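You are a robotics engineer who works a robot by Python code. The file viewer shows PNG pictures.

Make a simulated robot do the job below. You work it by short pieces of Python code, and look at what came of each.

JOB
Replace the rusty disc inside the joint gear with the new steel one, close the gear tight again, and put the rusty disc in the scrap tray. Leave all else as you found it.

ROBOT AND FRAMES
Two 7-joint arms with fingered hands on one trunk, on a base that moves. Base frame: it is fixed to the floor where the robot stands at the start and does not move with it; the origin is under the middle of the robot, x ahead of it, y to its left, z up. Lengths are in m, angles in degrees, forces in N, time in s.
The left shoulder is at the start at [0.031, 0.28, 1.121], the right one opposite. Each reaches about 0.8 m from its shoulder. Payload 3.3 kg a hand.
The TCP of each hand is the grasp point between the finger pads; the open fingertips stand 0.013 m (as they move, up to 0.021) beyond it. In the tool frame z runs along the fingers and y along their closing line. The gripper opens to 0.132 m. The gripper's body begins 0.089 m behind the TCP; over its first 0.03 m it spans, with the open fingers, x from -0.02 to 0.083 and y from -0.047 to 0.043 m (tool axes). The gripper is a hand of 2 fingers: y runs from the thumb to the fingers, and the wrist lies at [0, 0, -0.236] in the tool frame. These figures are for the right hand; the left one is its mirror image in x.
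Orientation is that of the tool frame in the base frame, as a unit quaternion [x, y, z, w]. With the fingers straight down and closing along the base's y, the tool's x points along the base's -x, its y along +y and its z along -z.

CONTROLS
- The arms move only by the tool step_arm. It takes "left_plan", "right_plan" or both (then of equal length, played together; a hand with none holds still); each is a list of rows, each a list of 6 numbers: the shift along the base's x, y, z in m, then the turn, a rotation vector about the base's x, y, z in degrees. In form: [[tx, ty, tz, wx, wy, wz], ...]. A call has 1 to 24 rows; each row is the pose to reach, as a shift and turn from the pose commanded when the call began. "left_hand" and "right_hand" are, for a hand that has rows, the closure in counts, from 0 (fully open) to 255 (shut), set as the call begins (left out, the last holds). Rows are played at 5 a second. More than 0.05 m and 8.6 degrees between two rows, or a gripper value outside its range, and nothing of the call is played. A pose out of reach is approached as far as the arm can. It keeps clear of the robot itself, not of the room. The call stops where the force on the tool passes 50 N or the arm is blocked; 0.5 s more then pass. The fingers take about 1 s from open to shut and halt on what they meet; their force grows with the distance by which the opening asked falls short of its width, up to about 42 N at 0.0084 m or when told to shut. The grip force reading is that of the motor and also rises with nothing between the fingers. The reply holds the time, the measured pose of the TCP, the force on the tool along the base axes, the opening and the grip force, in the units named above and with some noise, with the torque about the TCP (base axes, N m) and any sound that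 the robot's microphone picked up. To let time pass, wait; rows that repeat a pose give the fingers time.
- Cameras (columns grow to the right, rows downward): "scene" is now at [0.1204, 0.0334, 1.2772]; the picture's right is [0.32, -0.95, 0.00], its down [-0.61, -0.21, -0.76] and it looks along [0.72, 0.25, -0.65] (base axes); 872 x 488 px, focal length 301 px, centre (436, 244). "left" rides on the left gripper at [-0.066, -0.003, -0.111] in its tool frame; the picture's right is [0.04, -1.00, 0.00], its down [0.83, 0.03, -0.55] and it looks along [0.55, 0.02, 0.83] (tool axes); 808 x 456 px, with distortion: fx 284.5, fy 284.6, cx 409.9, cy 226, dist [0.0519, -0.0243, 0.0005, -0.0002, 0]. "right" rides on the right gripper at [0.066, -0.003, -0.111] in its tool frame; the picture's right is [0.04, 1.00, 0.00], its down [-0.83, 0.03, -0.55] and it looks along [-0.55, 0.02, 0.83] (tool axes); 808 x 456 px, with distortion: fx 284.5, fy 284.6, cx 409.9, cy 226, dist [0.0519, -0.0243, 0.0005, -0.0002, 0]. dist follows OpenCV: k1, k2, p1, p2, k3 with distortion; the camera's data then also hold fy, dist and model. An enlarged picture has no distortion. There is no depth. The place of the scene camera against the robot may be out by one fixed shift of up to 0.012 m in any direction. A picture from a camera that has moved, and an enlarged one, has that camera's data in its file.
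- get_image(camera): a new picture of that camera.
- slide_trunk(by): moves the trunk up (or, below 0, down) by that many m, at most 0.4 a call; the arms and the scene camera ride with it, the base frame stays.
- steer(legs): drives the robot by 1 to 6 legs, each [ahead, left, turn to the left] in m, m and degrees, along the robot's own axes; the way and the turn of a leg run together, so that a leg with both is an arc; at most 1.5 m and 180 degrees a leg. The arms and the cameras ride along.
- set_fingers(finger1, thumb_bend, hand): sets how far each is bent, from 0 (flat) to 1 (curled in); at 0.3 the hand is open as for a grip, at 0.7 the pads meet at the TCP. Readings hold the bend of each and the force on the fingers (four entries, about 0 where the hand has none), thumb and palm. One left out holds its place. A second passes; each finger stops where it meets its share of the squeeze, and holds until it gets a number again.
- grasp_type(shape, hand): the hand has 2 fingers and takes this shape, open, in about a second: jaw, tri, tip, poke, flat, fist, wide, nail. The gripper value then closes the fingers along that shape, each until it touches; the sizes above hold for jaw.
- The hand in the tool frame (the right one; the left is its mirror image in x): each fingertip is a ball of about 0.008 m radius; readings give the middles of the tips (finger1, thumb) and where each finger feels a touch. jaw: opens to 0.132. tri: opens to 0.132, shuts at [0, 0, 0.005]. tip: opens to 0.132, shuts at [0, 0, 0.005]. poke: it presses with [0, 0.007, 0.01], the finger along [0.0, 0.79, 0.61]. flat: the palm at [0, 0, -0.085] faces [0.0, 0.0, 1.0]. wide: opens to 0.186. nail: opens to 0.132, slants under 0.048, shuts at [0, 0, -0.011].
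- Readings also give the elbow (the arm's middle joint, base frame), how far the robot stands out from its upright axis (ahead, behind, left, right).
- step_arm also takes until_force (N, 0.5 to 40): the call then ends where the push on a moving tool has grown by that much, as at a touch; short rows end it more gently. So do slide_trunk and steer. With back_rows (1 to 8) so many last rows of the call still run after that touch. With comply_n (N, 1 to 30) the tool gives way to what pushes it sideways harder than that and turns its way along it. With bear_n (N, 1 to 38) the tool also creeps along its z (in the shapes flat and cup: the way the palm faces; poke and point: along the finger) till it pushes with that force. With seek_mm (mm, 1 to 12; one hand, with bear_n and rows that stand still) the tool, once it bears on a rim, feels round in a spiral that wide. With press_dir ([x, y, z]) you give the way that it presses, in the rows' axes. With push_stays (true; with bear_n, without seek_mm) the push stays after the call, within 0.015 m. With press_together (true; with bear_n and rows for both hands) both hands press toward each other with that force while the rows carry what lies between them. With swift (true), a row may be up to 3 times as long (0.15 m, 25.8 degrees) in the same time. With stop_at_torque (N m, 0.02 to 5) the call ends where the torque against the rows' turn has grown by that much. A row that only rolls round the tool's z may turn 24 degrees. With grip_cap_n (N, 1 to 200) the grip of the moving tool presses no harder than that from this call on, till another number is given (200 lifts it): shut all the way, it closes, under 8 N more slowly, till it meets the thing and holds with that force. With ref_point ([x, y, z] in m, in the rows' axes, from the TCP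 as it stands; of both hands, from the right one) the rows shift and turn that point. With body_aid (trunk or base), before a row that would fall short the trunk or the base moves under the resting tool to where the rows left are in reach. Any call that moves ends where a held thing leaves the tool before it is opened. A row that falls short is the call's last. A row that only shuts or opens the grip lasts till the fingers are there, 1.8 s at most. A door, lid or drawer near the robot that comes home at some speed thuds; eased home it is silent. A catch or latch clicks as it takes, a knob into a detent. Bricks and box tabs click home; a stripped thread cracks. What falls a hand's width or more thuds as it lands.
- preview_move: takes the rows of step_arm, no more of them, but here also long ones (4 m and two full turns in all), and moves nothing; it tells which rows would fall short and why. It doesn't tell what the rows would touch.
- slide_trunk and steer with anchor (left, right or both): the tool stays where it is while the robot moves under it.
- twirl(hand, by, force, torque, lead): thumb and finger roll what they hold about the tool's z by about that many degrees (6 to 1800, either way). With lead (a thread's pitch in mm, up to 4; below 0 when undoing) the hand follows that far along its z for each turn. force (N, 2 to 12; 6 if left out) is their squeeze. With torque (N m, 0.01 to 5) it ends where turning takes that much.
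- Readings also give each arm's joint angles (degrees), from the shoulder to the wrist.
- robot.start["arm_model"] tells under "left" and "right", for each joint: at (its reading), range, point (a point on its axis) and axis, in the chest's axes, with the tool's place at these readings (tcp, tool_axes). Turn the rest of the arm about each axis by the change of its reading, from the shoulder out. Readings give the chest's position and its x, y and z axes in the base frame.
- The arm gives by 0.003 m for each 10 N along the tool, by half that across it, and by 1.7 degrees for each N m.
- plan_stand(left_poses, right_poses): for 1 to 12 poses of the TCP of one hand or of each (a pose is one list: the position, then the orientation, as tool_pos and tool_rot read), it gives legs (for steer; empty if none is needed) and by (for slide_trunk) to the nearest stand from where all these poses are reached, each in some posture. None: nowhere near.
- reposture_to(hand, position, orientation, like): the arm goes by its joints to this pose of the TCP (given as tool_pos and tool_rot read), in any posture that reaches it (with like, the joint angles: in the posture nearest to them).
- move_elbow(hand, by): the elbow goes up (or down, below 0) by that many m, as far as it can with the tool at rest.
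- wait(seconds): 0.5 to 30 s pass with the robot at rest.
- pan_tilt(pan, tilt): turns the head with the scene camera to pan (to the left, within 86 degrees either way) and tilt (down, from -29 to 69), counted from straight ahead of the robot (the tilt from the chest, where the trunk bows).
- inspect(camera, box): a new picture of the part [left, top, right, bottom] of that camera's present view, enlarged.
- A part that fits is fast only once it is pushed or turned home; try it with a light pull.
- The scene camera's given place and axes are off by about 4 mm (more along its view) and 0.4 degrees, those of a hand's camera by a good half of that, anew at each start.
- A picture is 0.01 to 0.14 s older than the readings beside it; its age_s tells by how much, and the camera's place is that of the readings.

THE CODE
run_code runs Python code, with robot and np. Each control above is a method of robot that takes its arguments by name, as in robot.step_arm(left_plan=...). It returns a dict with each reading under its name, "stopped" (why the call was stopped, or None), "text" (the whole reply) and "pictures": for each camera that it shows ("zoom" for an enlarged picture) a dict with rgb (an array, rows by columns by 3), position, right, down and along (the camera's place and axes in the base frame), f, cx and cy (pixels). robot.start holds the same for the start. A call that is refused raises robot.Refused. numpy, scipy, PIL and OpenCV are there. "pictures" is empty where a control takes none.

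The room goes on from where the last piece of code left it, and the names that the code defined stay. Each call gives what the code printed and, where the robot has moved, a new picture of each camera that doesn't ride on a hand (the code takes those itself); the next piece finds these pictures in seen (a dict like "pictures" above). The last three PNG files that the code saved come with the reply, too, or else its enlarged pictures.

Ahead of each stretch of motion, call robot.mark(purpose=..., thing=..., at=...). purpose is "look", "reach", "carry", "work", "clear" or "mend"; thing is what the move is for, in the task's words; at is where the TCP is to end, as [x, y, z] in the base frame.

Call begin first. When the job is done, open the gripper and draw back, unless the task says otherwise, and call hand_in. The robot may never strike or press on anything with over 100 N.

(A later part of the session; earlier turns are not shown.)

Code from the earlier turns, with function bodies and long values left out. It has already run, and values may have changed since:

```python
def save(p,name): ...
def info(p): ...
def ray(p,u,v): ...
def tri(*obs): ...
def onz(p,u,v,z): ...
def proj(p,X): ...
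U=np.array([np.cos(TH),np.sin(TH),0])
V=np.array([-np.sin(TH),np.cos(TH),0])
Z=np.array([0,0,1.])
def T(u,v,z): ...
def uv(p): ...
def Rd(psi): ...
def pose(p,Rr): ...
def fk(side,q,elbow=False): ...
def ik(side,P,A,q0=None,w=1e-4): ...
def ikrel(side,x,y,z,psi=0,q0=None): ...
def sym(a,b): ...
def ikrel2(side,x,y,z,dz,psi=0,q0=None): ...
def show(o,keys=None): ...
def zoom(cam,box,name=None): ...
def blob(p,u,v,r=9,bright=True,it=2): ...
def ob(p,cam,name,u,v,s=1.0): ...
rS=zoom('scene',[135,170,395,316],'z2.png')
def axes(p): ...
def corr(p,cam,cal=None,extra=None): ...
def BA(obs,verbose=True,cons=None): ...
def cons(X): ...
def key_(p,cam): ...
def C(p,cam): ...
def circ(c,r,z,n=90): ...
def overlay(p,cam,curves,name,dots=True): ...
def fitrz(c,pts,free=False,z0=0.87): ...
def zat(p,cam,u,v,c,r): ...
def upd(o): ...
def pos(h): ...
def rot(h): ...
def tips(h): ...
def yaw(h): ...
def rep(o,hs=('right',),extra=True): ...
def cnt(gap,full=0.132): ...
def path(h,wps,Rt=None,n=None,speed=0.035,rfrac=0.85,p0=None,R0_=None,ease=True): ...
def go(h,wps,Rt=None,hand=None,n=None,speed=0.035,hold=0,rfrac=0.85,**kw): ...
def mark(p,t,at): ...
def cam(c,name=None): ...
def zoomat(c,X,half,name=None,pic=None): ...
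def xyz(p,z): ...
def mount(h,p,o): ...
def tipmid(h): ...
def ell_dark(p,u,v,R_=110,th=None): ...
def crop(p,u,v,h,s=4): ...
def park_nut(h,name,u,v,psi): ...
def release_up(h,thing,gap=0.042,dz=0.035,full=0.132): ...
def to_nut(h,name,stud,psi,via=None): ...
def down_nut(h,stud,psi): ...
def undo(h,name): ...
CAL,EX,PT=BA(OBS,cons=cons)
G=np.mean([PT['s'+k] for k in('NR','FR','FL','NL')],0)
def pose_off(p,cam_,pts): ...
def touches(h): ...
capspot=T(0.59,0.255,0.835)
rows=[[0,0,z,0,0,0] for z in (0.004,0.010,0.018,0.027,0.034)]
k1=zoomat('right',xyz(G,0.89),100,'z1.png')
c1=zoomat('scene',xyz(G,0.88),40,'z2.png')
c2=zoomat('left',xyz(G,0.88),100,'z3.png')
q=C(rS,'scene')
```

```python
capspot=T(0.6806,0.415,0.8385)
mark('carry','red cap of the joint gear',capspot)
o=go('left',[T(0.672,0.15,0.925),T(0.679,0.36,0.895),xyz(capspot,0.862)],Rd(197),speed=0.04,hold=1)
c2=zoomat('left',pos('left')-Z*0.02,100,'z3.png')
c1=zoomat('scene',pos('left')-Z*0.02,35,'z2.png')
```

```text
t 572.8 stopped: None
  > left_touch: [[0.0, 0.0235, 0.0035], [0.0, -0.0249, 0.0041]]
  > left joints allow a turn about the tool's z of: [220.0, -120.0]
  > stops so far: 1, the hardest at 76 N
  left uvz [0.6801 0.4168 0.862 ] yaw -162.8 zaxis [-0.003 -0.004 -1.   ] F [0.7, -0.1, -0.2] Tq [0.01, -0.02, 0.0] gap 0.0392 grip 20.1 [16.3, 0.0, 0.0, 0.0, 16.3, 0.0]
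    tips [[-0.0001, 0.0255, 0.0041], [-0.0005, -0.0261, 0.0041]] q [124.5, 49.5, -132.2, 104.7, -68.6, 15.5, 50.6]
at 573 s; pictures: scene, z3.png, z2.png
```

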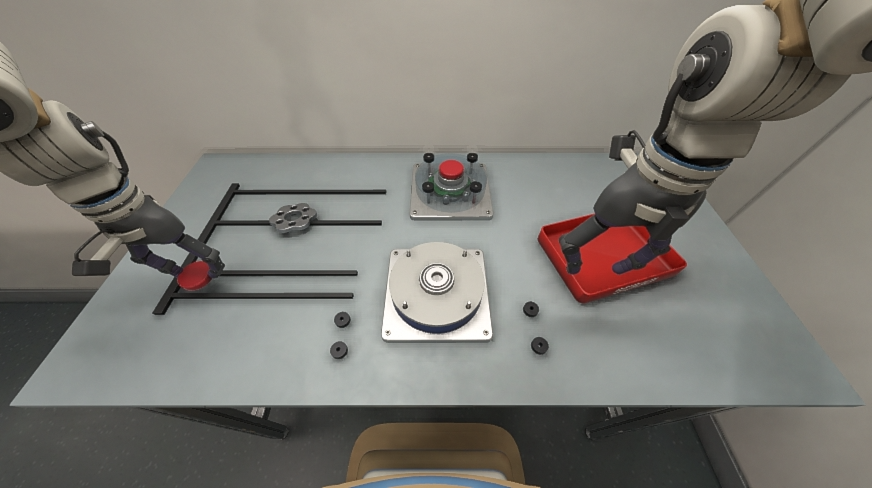

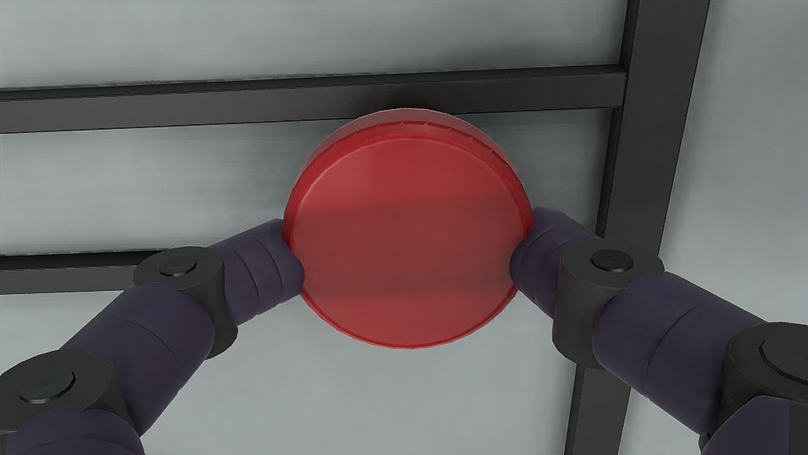

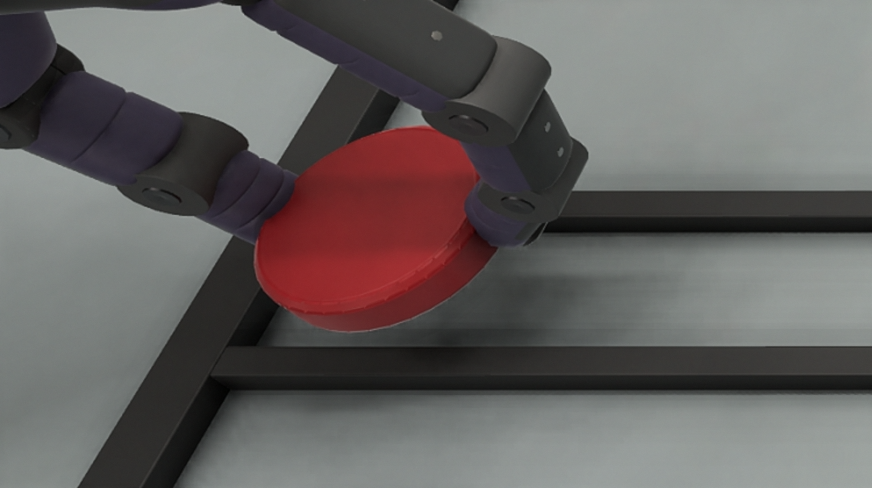

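```python
capspot=T(0.6806,0.400,0.8385)
o=go('left',[xyz(capspot,0.853),xyz(capspot,0.833)],Rd(197),n=9,until_force=2.5)
c1=zoomat('scene',pos('left')-Z*0.01,30,'z2.png')
c2=zoomat('left',pos('left')-Z*0.01,100,'z3.png')
```

```text
t 575.4 stopped: stopped in row 9 (left hand): the force on the tool changed by as much as was asked; the commanded pose now lies on the row's line, as far along as the tool got
  > left_touch: [[0.0002, 0.024, 0.0043], [0.0004, -0.0241, 0.0041]]
  > left joints allow a turn about the tool's z of: [230.0, -120.0]
  > stops so far: 1, the hardest at 76 N
  > stopped in row 9 (left hand): the force on the tool changed by as much as was asked; the commanded pose now lies on the row's line, as far along as the tool got
  left uvz [0.6817 0.3987 0.8372] yaw -163.2 zaxis [ 0.004 -0.003 -1.   ] F [-0.8, 0.4, -0.3] Tq [-0.01, 0.04, 0.02] gap 0.0392 grip 19.4 [17.3, 0.0, 0.1, 0.1, 17.4, 0.0]
    tips [[-0.0001, 0.0255, 0.0041], [-0.0005, -0.0261, 0.0041]] q [116.5, 48.9, -126.3, 104.9, -68.7, 10.5, 52.5]
at 575 s; pictures: scene, z2.png, z3.png
```

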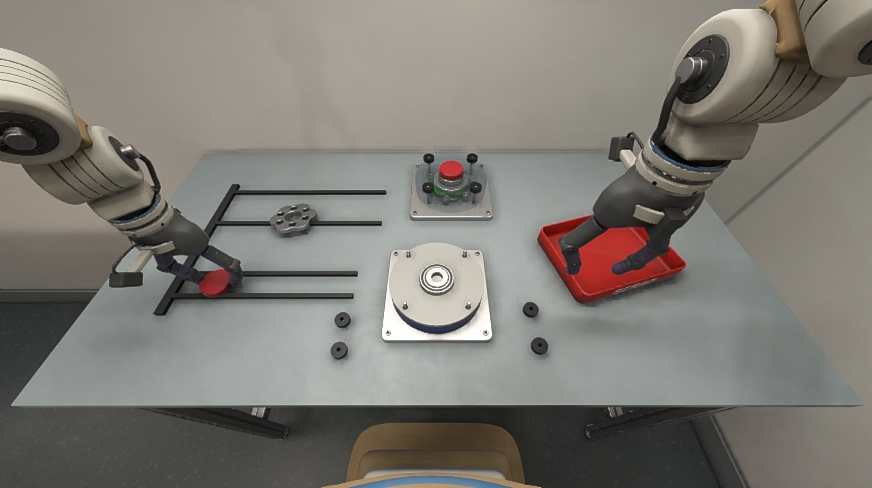

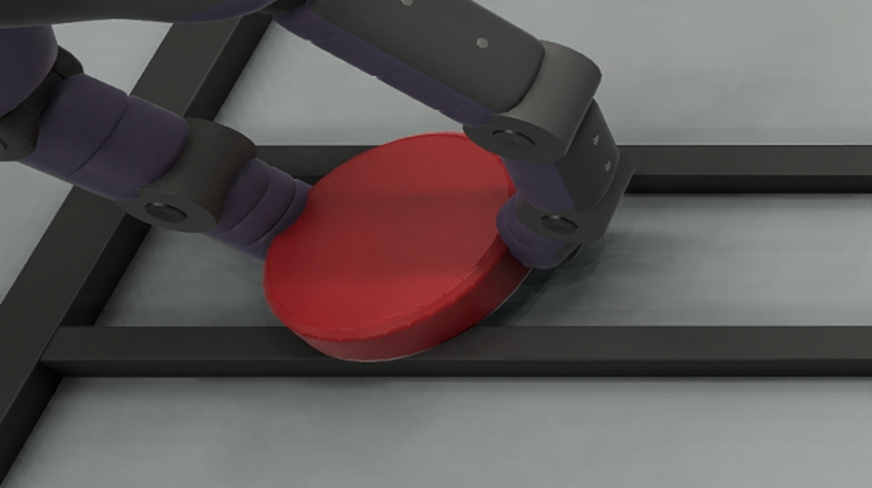

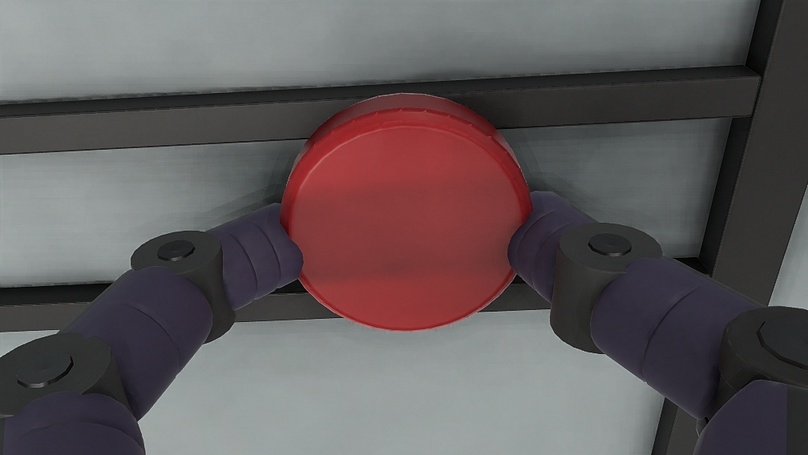

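```python
CAP={'spot':pos('left').copy(),'rot':rot('left')}
s1=zoomat('scene',xyz(G,0.87),22,'z1.png')
s2=zoomat('scene',xyz(G,0.865),50,'z2.png')
k1=zoomat('right',xyz(G,0.87),50,'z3.png')
```

```text
at 575 s; pictures: z1.png, z2.png, z3.png
```

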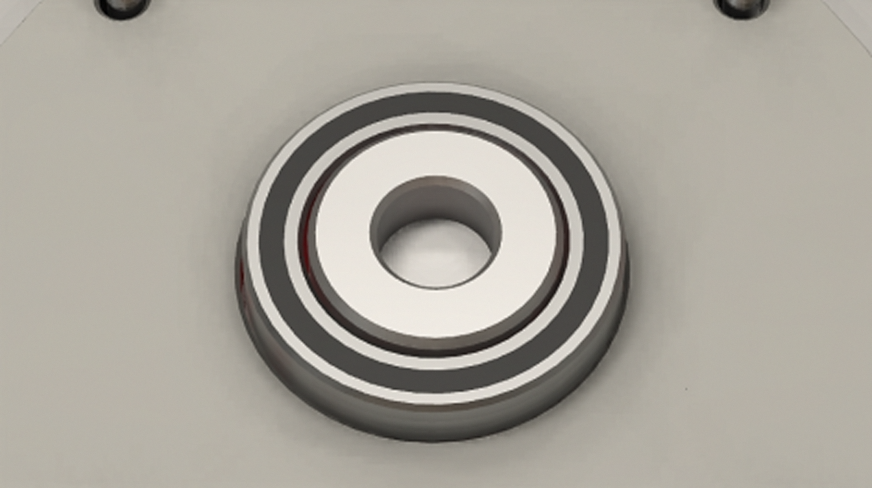

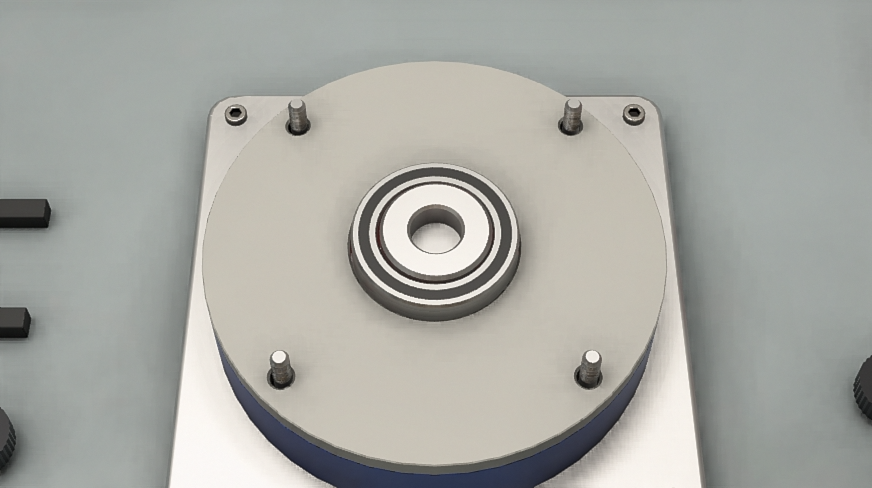

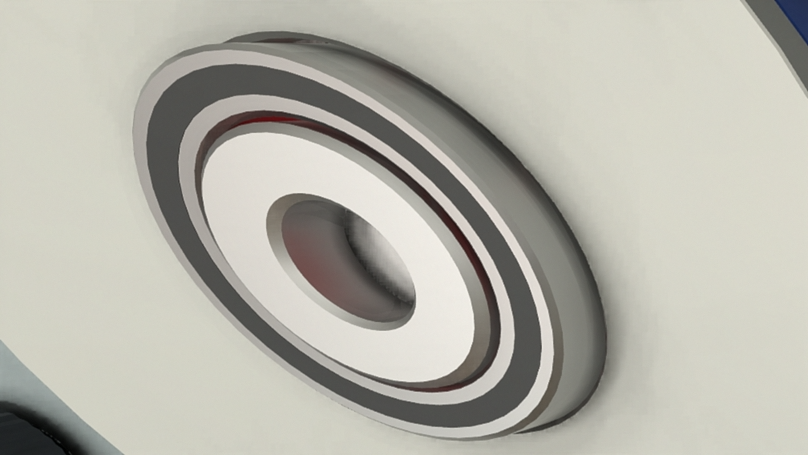

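```python
release_up('left','red cap of the joint gear',gap=0.068,dz=0.035,full=0.186)
mark('reach','cover of the joint gear',xyz(G,0.861))
o=go('left',[T(0.677,0.32,0.905),T(0.668,0.11,0.918),xyz(G,0.905),xyz(G,0.885)],Rd(197),hand=cnt(0.168,0.186),speed=0.04,hold=1)
c2=zoomat('left',xyz(G,0.875),135,'z2.png')
q=C(c2,'left');pts={}
for n in('sNR','sNL'):
    u,v=proj(q,PT[n]);pts[n]=blob(c2,u,v,10);print(n,u,v,pts[n])
overlay(c2,'left',[np.array([PT[n] for n in PT if n[0] in 'sb']),circ(G,0.075,0.8665,200)],'z2.png')
c1=zoomat('scene',CAP['spot'],30,'z1.png')
```

```text
t 577.7 stopped: None
  > left joints allow a turn about the tool's z of: [230.0, -120.0]
  > stops so far: 1, the hardest at 76 N
  left uvz [0.6818 0.3993 0.8721] yaw -163.2 zaxis [ 0.004 -0.003 -1.   ] F [-0.2, -0.2, 0.2] Tq [-0.02, -0.04, 0.0] gap 0.0669 grip 0.1 [0.0, 0.1, 0.0, 0.0, 0.0, 0.0]
t 581.7 stopped: None
  > left joints allow a turn about the tool's z of: [30.0, -80.0]
  > stops so far: 1, the hardest at 76 N
  left uvz [0.6651 0.0256 0.8842] yaw -163.2 zaxis [ 0.002 -0.    -1.   ] F [0.8, 0.7, 0.1] Tq [0.0, -0.01, 0.04] gap 0.1686 grip 0.1 [0.0, 0.0, 0.1, 0.0, 0.0, 0.0]
    tips [[-0.001, 0.0918, -0.0061], [0.0006, -0.0924, -0.0066]] q [116.3, -13.7, -111.3, 80.3, -67.0, 27.0, 94.7]
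sNR 194.12873910951254 65.79382955275196 (np.float64(195.52083333333334), np.float64(69.24583333333334))
sNL 605.849507828702 41.581441086592775 (np.float64(605.1720647773279), np.float64(45.15587044534413))
at 582 s; pictures: scene, z2.png, z1.png
```

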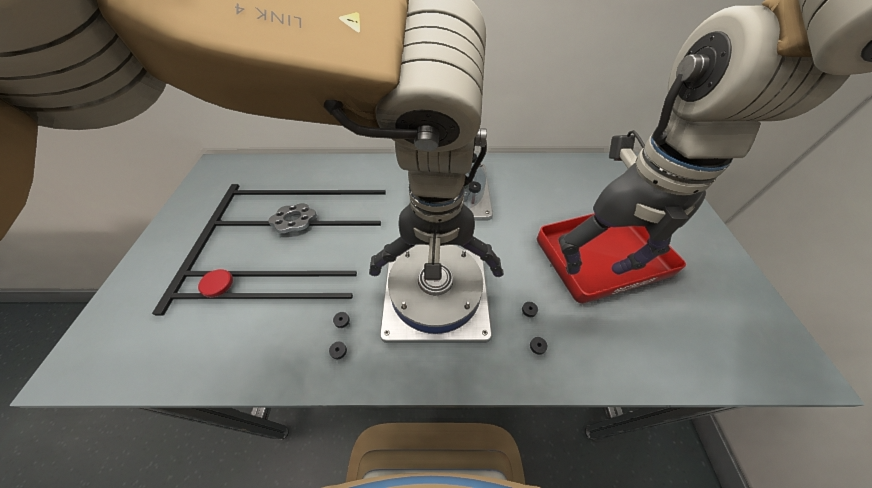

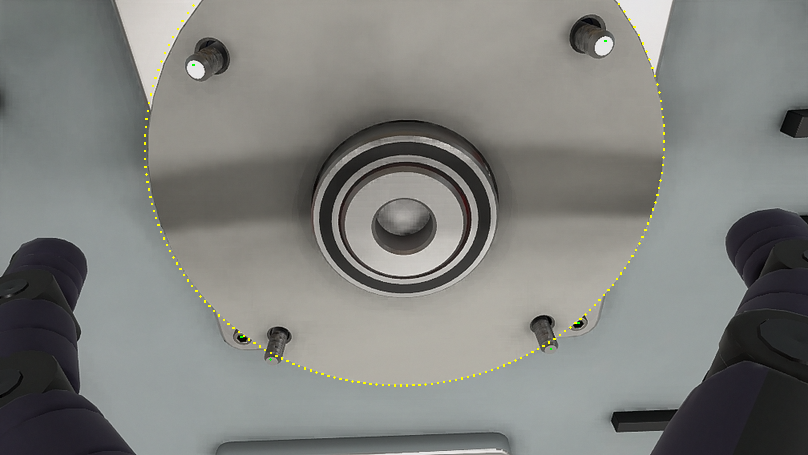

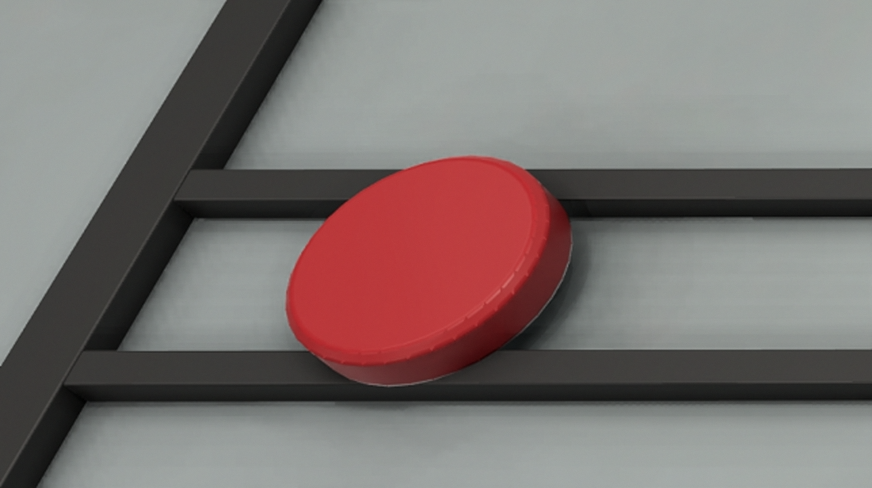

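```python
Gc=G+U*0.0005
o=go('left',[xyz(Gc,0.872),xyz(Gc,0.8615)],Rd(197),hand=cnt(0.16,0.186),n=4,until_force=6)
o=rep(robot.step_arm(left_plan=[[0]*6]*4,left_hand=cnt(0.142,0.186),grip_cap_n=25),('left',))
print(touches('left'))
c2=zoomat('left',pos('left')+V*0.075,50,'z2.png')
c1=zoomat('scene',xyz(G,0.875),48,'z1.png')
k1=zoomat('right',xyz(G,0.865)-V*0.075,50,'z3.png')
```

```text
t 583.1 stopped: None
  > left joints allow a turn about the tool's z of: [30.0, -80.0]
  > stops so far: 1, the hardest at 76 N
  left uvz [0.6674 0.0265 0.8616] yaw -163.0 zaxis [-0.005  0.005 -1.   ] F [0.7, -1.1, 0.4] Tq [0.0, 0.01, 0.0] gap 0.1583 grip 0.0 [0.1, 0.0, 0.0, 0.0, 0.0, 0.1]
    tips [[0.0, 0.0881, -0.0038], [0.0007, -0.0891, -0.0035]] q [113.2, -14.3, -113.2, 78.8, -65.9, 25.2, 94.1]
t 585.0 stopped: None
  > left_mean force: [0.87, -0.06, 1.73]
  > left_touch: [[-0.0012, 0.0739, -0.0039], [-0.0013, -0.0749, -0.0032]]
  > right_mean force: [0.13, 0.01, 0.1]
  > left joints allow a turn about the tool's z of: [30.0, -80.0]
  > stops so far: 1, the hardest at 76 N
  left uvz [0.6681 0.0265 0.8635] yaw -163.0 zaxis [-0.005  0.007 -1.   ] F [2.0, 0.0, 1.6] Tq [-0.01, -0.02, 0.0] gap 0.145 grip 12.3 [13.2, 0.1, 0.1, 0.0, 12.8, 0.0]
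    tips [[0.0, 0.0804, 0.0014], [0.0007, -0.0817, 0.0003]] q [113.4, -14.3, -113.2, 78.6, -66.0, 25.4, 94.0]
[array([ 0.667 , -0.0474,  0.8669]), array([0.6668, 0.1014, 0.8672])]
at 585 s; pictures: scene, z2.png, z1.png, z3.png
```

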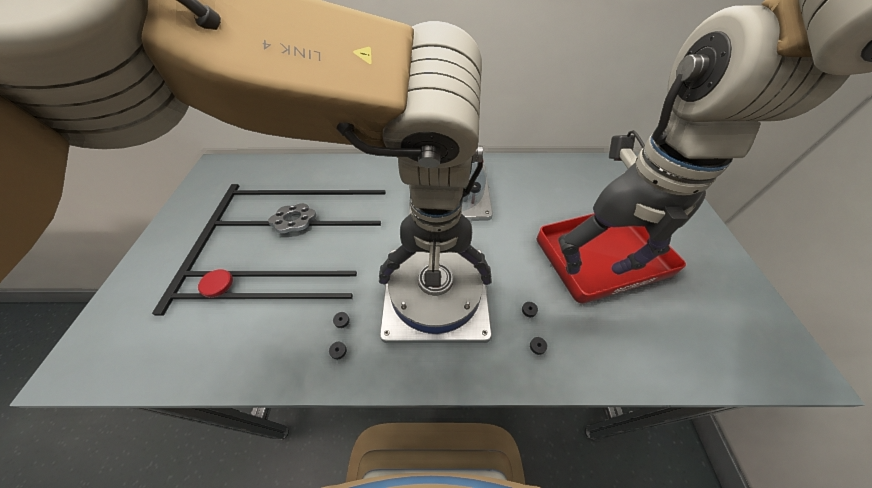

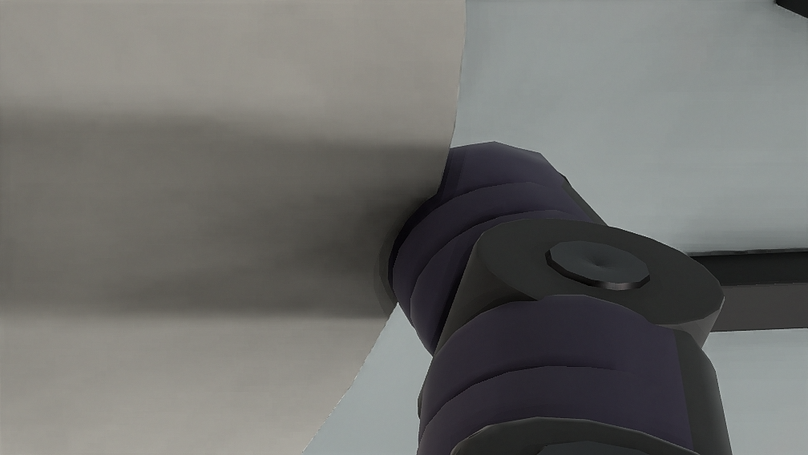

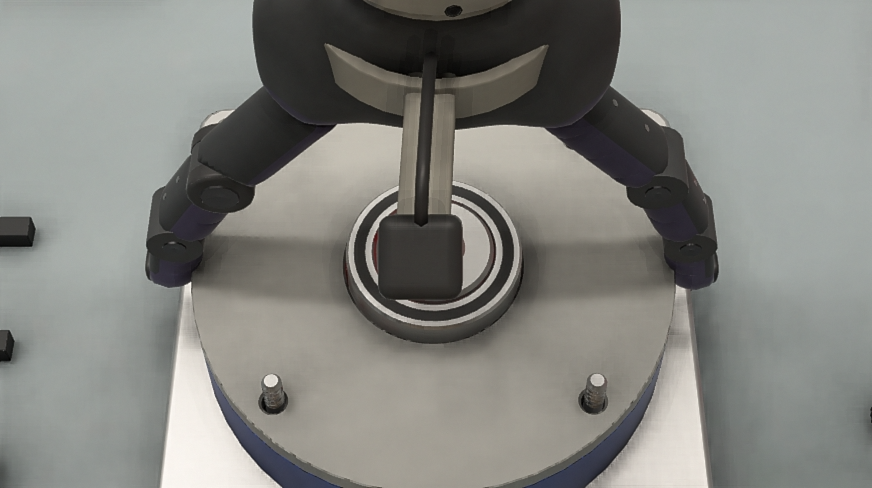

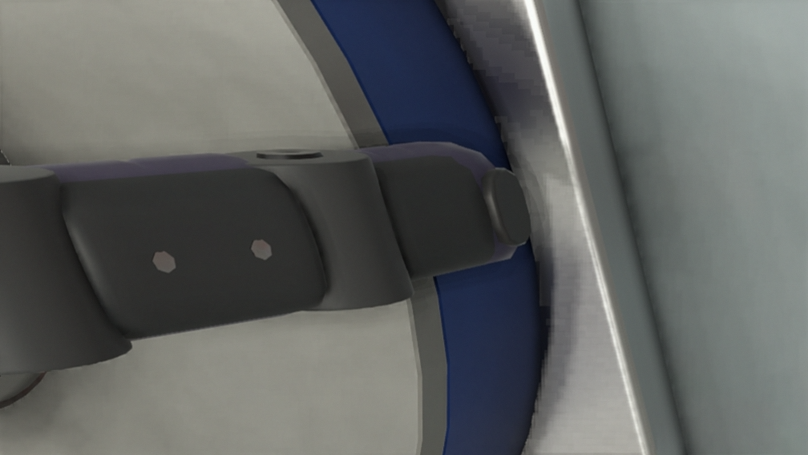

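```python
COVER={'grip':pos('left').copy(),'rot':rot('left')}
cs=T(0.681,0.262,0.826)
mark('carry','cover of the joint gear',cs)
rows=[[0,0,z,0,0,0] for z in (0.001,0.002,0.003,0.004,0.004,0.004)]
o=rep(robot.step_arm(left_plan=rows,until_force=10),('left',))
print(touches('left'))
k2=zoomat('right',xyz(G,0.865)-V*0.075,50,'z3.png')
c1=zoomat('scene',xyz(G,0.865),52,'z1.png')
```

```text
t 586.8 stopped: None
  > left_mean force: [3.75, 0.55, -3.53]
  > left_touch: [[-0.0008, 0.0757, -0.0027], [-0.0004, -0.0755, -0.0008]]
  > right_mean force: [-0.13, -0.25, -0.08]
  > left joints allow a turn about the tool's z of: [30.0, -80.0]
  > stops so far: 1, the hardest at 76 N
  left uvz [0.6687 0.0266 0.8644] yaw -163.0 zaxis [-0.005  0.007 -1.   ] F [3.1, -0.1, -2.3] Tq [-0.01, -0.02, -0.01] gap 0.145 grip 14.5 [12.5, 0.1, 0.1, 0.0, 12.1, 0.0]
    tips [[-0.0002, 0.0811, 0.0009], [0.0001, -0.0809, 0.0008]] q [113.6, -14.1, -112.9, 79.0, -66.3, 25.4, 94.2]
[array([ 0.6679, -0.0492,  0.8666]), array([0.6683, 0.102 , 0.8657])]
at 587 s; pictures: scene, z3.png, z1.png
```

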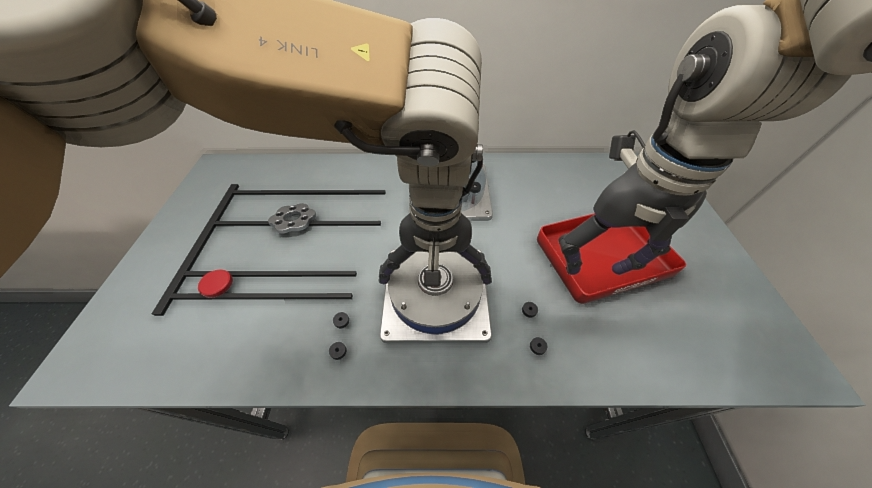

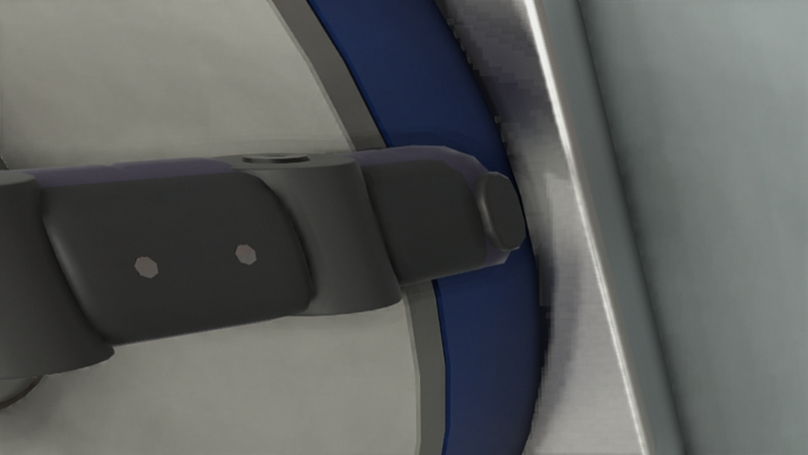

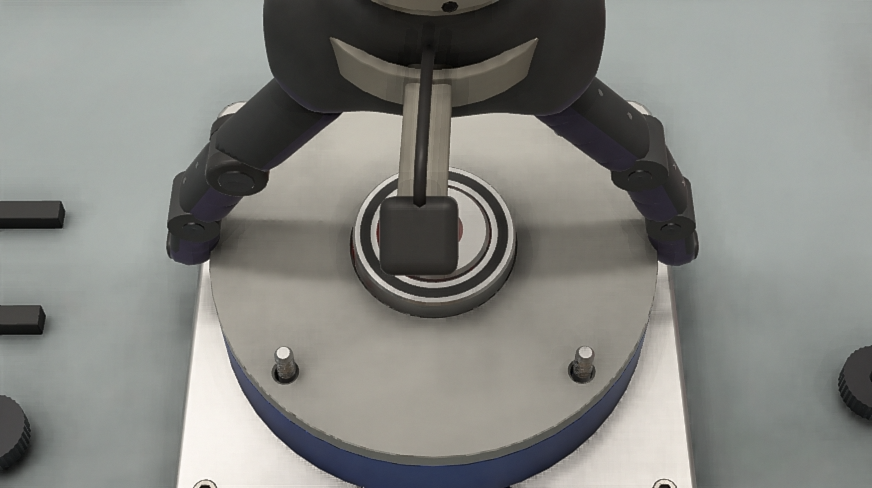

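```python
rows=[list(U*0.0015*k+Z*z)+[0,0,0] for k,z in ((0.6,0.001),(1,0.002),(1,0.003),(1,0.004),(1,0.004),(1,0.004))]
o=rep(robot.step_arm(left_plan=rows,until_force=8),('left',))
print(touches('left'))
k3=zoomat('right',xyz(G,0.865)-V*0.075,50,'z3.png')
c1=zoomat('scene',xyz(G,0.865),52,'z1.png')
c2=zoomat('left',pos('left')+V*0.075,50,'z2.png')
```

```text
t 588.1 stopped: None
  > left_mean force: [0.09, 0.25, -2.56]
  > left_touch: [[-0.0007, 0.075, -0.0024], [-0.0008, -0.0746, -0.0014]]
  > right_mean force: [0.28, -0.37, 0.45]
  > left joints allow a turn about the tool's z of: [30.0, -80.0]
  > stops so far: 1, the hardest at 76 N
  left uvz [0.669  0.0268 0.8692] yaw -162.9 zaxis [-0.005  0.005 -1.   ] F [-0.5, -0.6, -3.0] Tq [0.0, 0.0, 0.01] gap 0.1451 grip 15.0 [13.5, 0.0, 0.1, 0.1, 13.3, 0.1]
    tips [[-0.0006, 0.0802, 0.0009], [0.0001, -0.0809, 0.0008]] q [114.1, -14.0, -112.6, 78.8, -66.5, 26.0, 93.9]
[array([ 0.6685, -0.0482,  0.8712]), array([0.668 , 0.1014, 0.871 ])]
at 588 s; pictures: scene, z3.png, z1.png, z2.png
```

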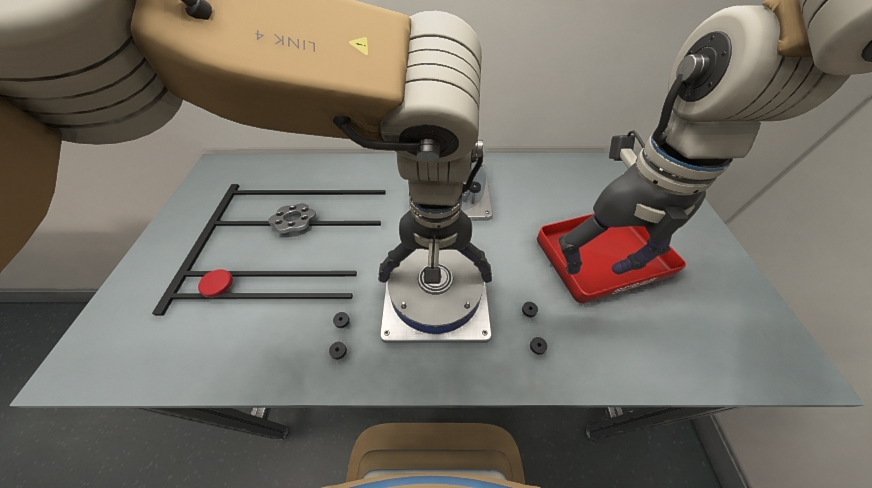

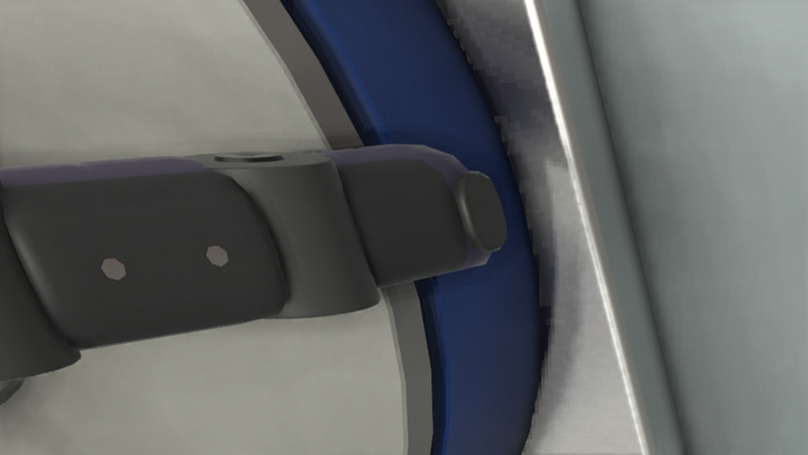

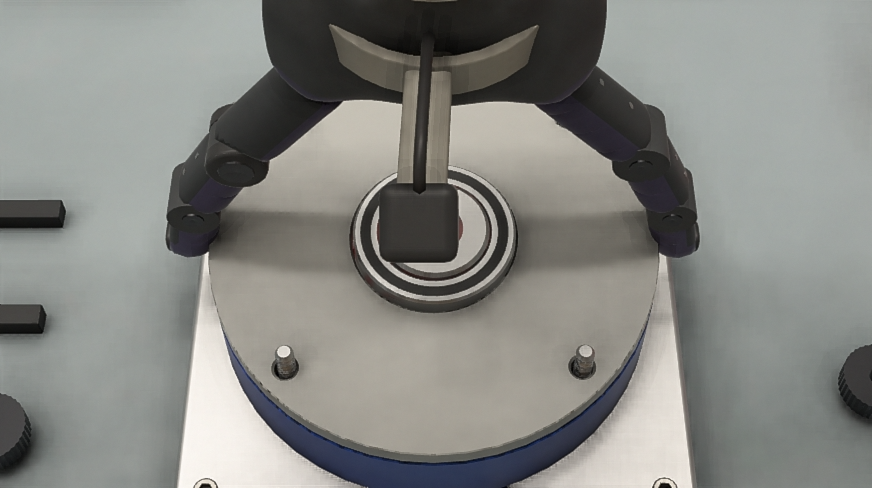

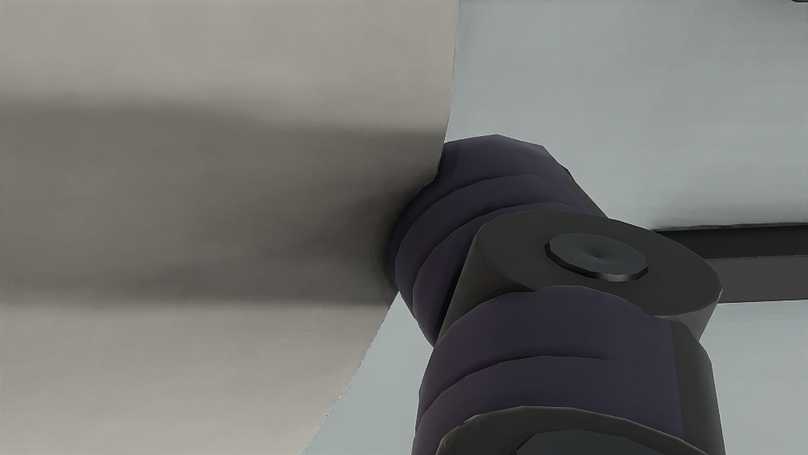

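```python
COVER['free']=pos('left').copy()
rows=[[0,0,z,0,0,0] for z in (0.002,0.005,0.009,0.013,0.018,0.023,0.026)]
o=rep(robot.step_arm(left_plan=rows,until_force=4),('left',))
print(touches('left'))
k3=zoomat('right',xyz(G,0.875),110,'z3.png')
c1=zoomat('scene',xyz(G,0.875),56,'z1.png')
cv0=cam('left','z2.png')
```

```text
t 589.9 stopped: None
  > left_touch: [[-0.0008, 0.0733, -0.0023], [-0.0008, -0.0759, -0.0009]]
  > left joints allow a turn about the tool's z of: [20.0, -80.0]
  > stops so far: 1, the hardest at 76 N
  left uvz [0.6689 0.0251 0.8945] yaw -163.0 zaxis [-0.006  0.003 -1.   ] F [-0.9, 0.5, -2.4] Tq [-0.01, 0.02, 0.0] gap 0.1451 grip 15.2 [13.8, 0.0, 0.0, 0.1, 13.8, 0.1]
    tips [[-0.0006, 0.0802, 0.0009], [0.0001, -0.0809, 0.0008]] q [117.4, -13.7, -110.6, 78.5, -68.6, 29.0, 93.1]
[array([ 0.6681, -0.0482,  0.8966]), array([0.6681, 0.101 , 0.8956])]
at 590 s; pictures: scene, z3.png, z1.png, z2.png
```

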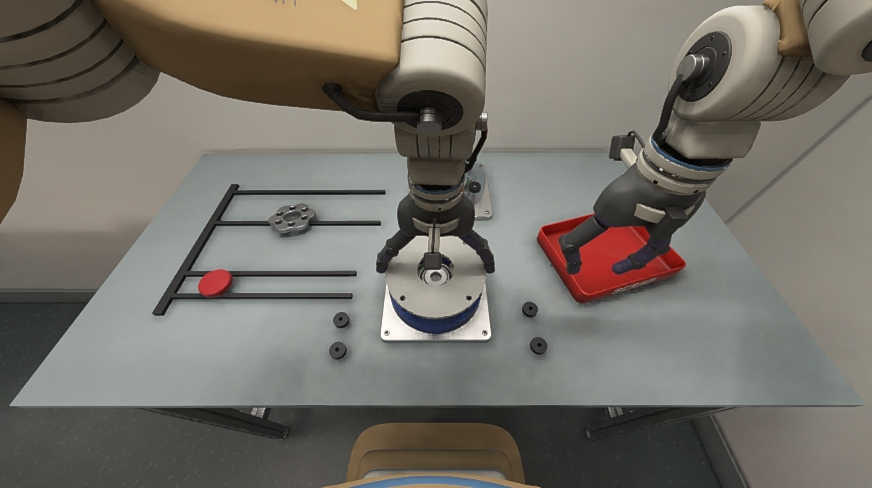

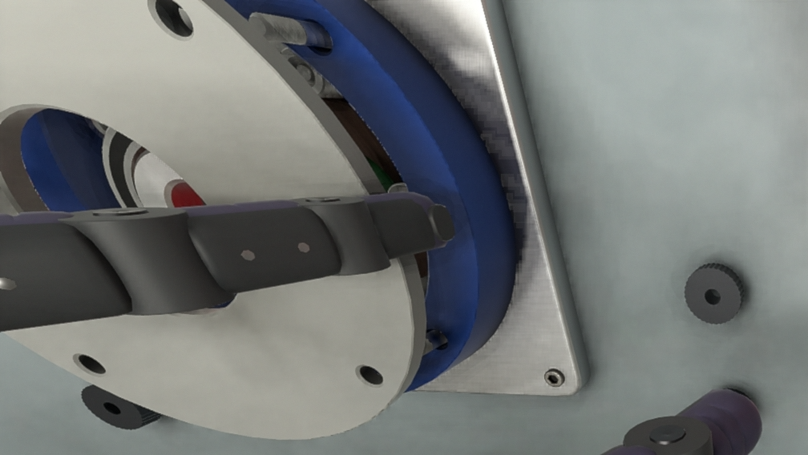

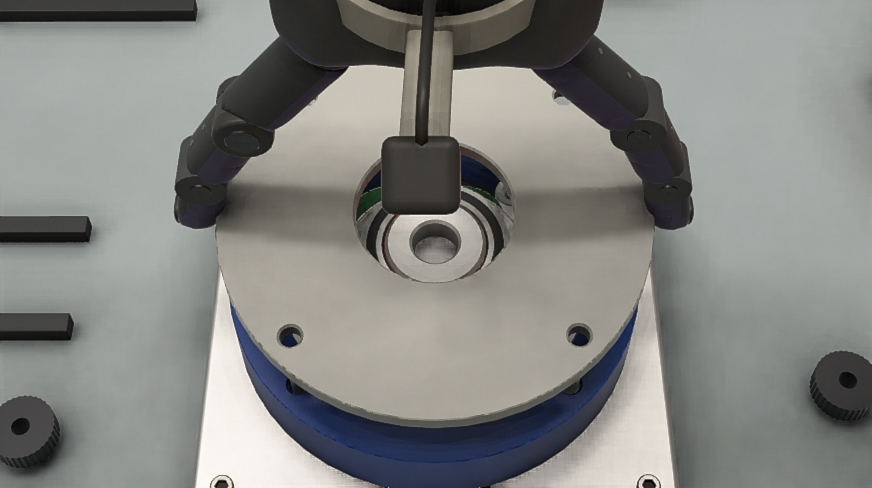

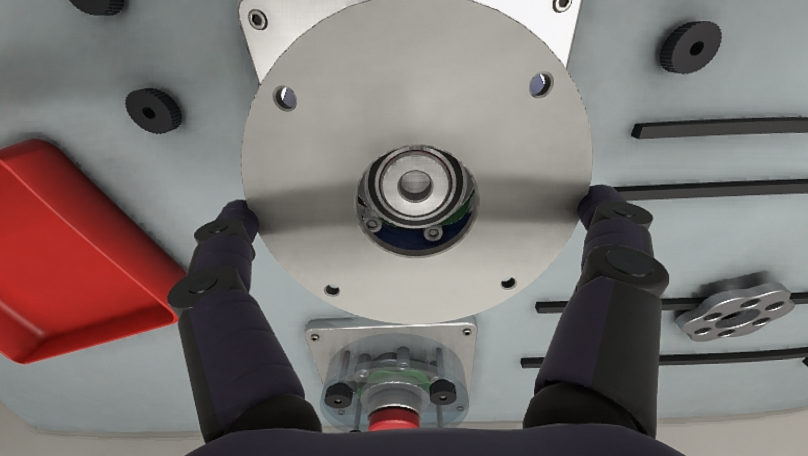

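```python
cs=T(0.6815,0.262,0.832)
mark('carry','cover of the joint gear',cs)
o=go('left',[T(0.672,0.10,0.899),T(0.679,0.215,0.888),xyz(cs,0.860),xyz(cs,0.845)],Rd(197),speed=0.022)
print(touches('left'))
if not o['stopped']:
    o=go('left',[xyz(cs,0.828)],Rd(197),n=7,until_force=2.5)
    print(touches('left'))
c1=zoomat('scene',xyz(G,0.86),45,'z1.png')
k3=zoomat('right',xyz(G,0.86),90,'z3.png')
c2=cam('left','z2.png')
```

```text
t 594.2 stopped: None
  > left_touch: [[-0.0013, 0.0743, -0.0011], [-0.0009, -0.0759, 0.0]]
  > left joints allow a turn about the tool's z of: [250.0, -100.0]
  > stops so far: 1, the hardest at 76 N
  left uvz [0.6825 0.2625 0.8493] yaw -163.0 zaxis [ 0.  0. -1.] F [0.6, 0.5, -2.4] Tq [-0.03, -0.03, -0.02] gap 0.1446 grip 12.9 [12.5, 0.1, 0.1, 0.0, 12.5, 0.0]
    tips [[0.0004, 0.0791, 0.0016], [-0.0008, -0.0819, 0.0016]] q [115.3, 27.9, -121.2, 108.7, -64.8, 12.5, 78.0]
[array([0.6812, 0.1882, 0.8504]), array([0.6815, 0.3384, 0.8493])]
t 595.9 stopped: stopped in row 6 (left hand): the force on the tool changed by as much as was asked; the commanded pose now lies on the row's line, as far along as the tool got
  > left_touch: [[-0.0005, 0.074, -0.0013], [-0.0008, -0.0751, -0.0012]]
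  > left joints allow a turn about the tool's z of: [250.0, -100.0]
  > stops so far: 1, the hardest at 76 N
  > stopped in row 6 (left hand): the force on the tool changed by as much as was asked; the commanded pose now lies on the row's line, as far along as the tool got
  left uvz [0.6828 0.2626 0.8337] yaw -163.0 zaxis [ 0.  0. -1.] F [0.3, 0.0, -2.3] Tq [0.09, 0.04, -0.02] gap 0.1446 grip 11.2 [10.5, 0.0, 0.1, 0.1, 10.7, 0.0]
    tips [[-0.0002, 0.0804, 0.0022], [0.0006, -0.0804, 0.0004]] q [113.2, 27.6, -121.6, 107.9, -64.0, 10.7, 77.7]
[array([0.6824, 0.1886, 0.835 ]), array([0.682 , 0.3377, 0.8349])]
at 596 s; pictures: scene, z1.png, z3.png, z2.png
```

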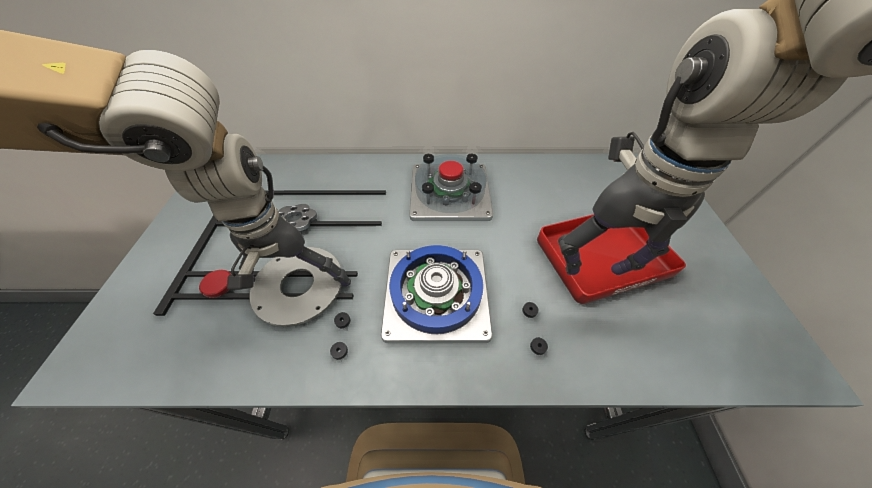

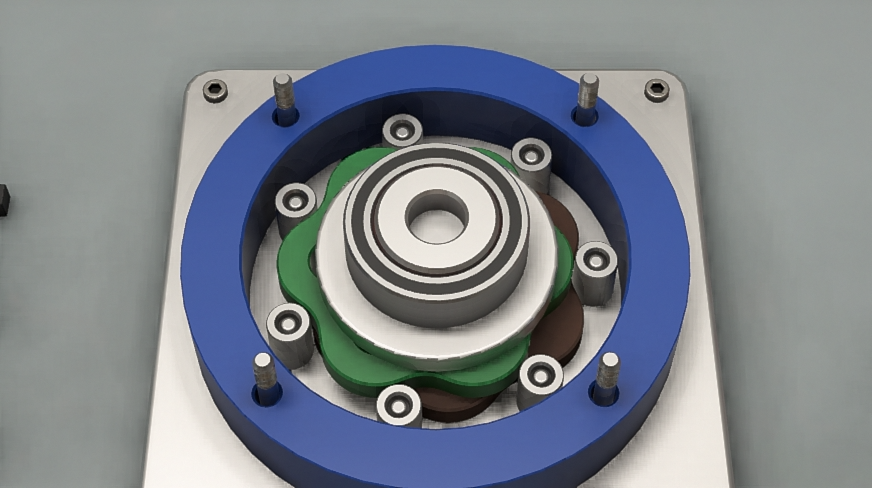

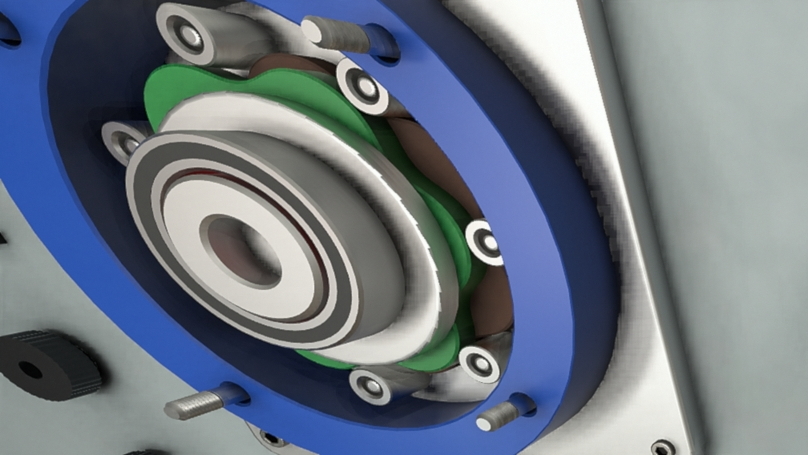

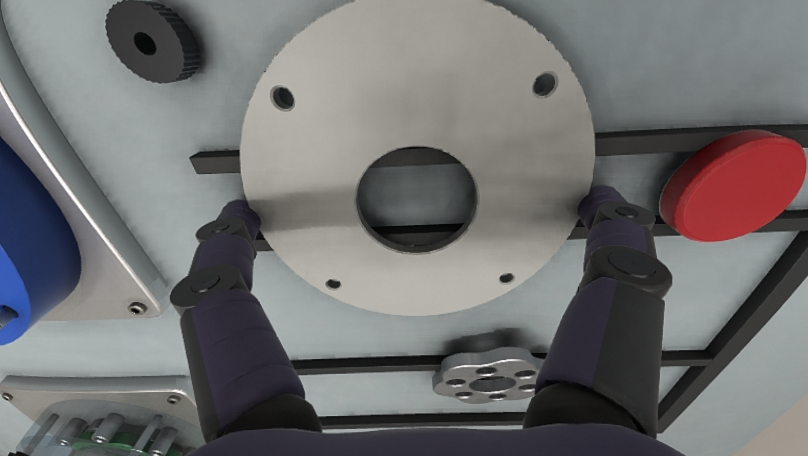

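```python
o=rep(robot.step_arm(left_plan=[[0,0,-0.001,0,0,0],[0,0,-0.002,0,0,0]]),('left',))
COVER['spot']=pos('left').copy()
mark('clear','cover of the joint gear',pos('left')+Z*0.04)
rows=[[0,0,0,0,0,0]]*2+[[0,0,0.04*k,0,0,0] for k in (0.15,0.55,1.0)]
o=rep(robot.step_arm(left_plan=rows,left_hand=cnt(0.165,0.186)),('left',))
in_s=zoomat('scene',xyz(G,0.852),36,'z1.png')
in_l=zoomat('left',xyz(G,0.85),75,'z2.png')
in_r=zoomat('right',xyz(G,0.85),70,'z3.png')
```

```text
t 596.8 stopped: None
  > left_touch: [[-0.0009, 0.0741, -0.0024], [-0.0015, -0.0748, -0.0013]]
  > left joints allow a turn about the tool's z of: [250.0, -100.0]
  > stops so far: 1, the hardest at 76 N
  left uvz [0.6823 0.2627 0.8332] yaw -163.0 zaxis [ 0.003  0.004 -1.   ] F [1.4, 0.4, 2.2] Tq [0.09, 0.03, -0.02] gap 0.1452 grip 16.1 [13.5, 0.0, 0.0, 0.0, 13.9, 0.0]
    tips [[-0.0002, 0.0804, 0.0022], [0.0006, -0.0804, 0.0004]] q [113.1, 27.5, -121.6, 108.0, -64.0, 10.5, 77.8]
t 599.7 stopped: None
  > left joints allow a turn about the tool's z of: [250.0, -90.0]
  > stops so far: 1, the hardest at 76 N
  left uvz [0.6799 0.2631 0.8727] yaw -163.0 zaxis [ 0.003  0.004 -1.   ] F [0.3, 0.3, -0.4] Tq [-0.01, 0.0, 0.01] gap 0.167 grip 0.1 [0.0, 0.1, 0.1, 0.0, 0.0, 0.1]
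    tips [[-0.0001, 0.0913, -0.0056], [0.0, -0.0912, -0.0072]] q [118.0, 28.5, -118.9, 109.5, -67.6, 15.5, 78.3]
at 600 s; pictures: scene, z1.png, z2.png, z3.png
```

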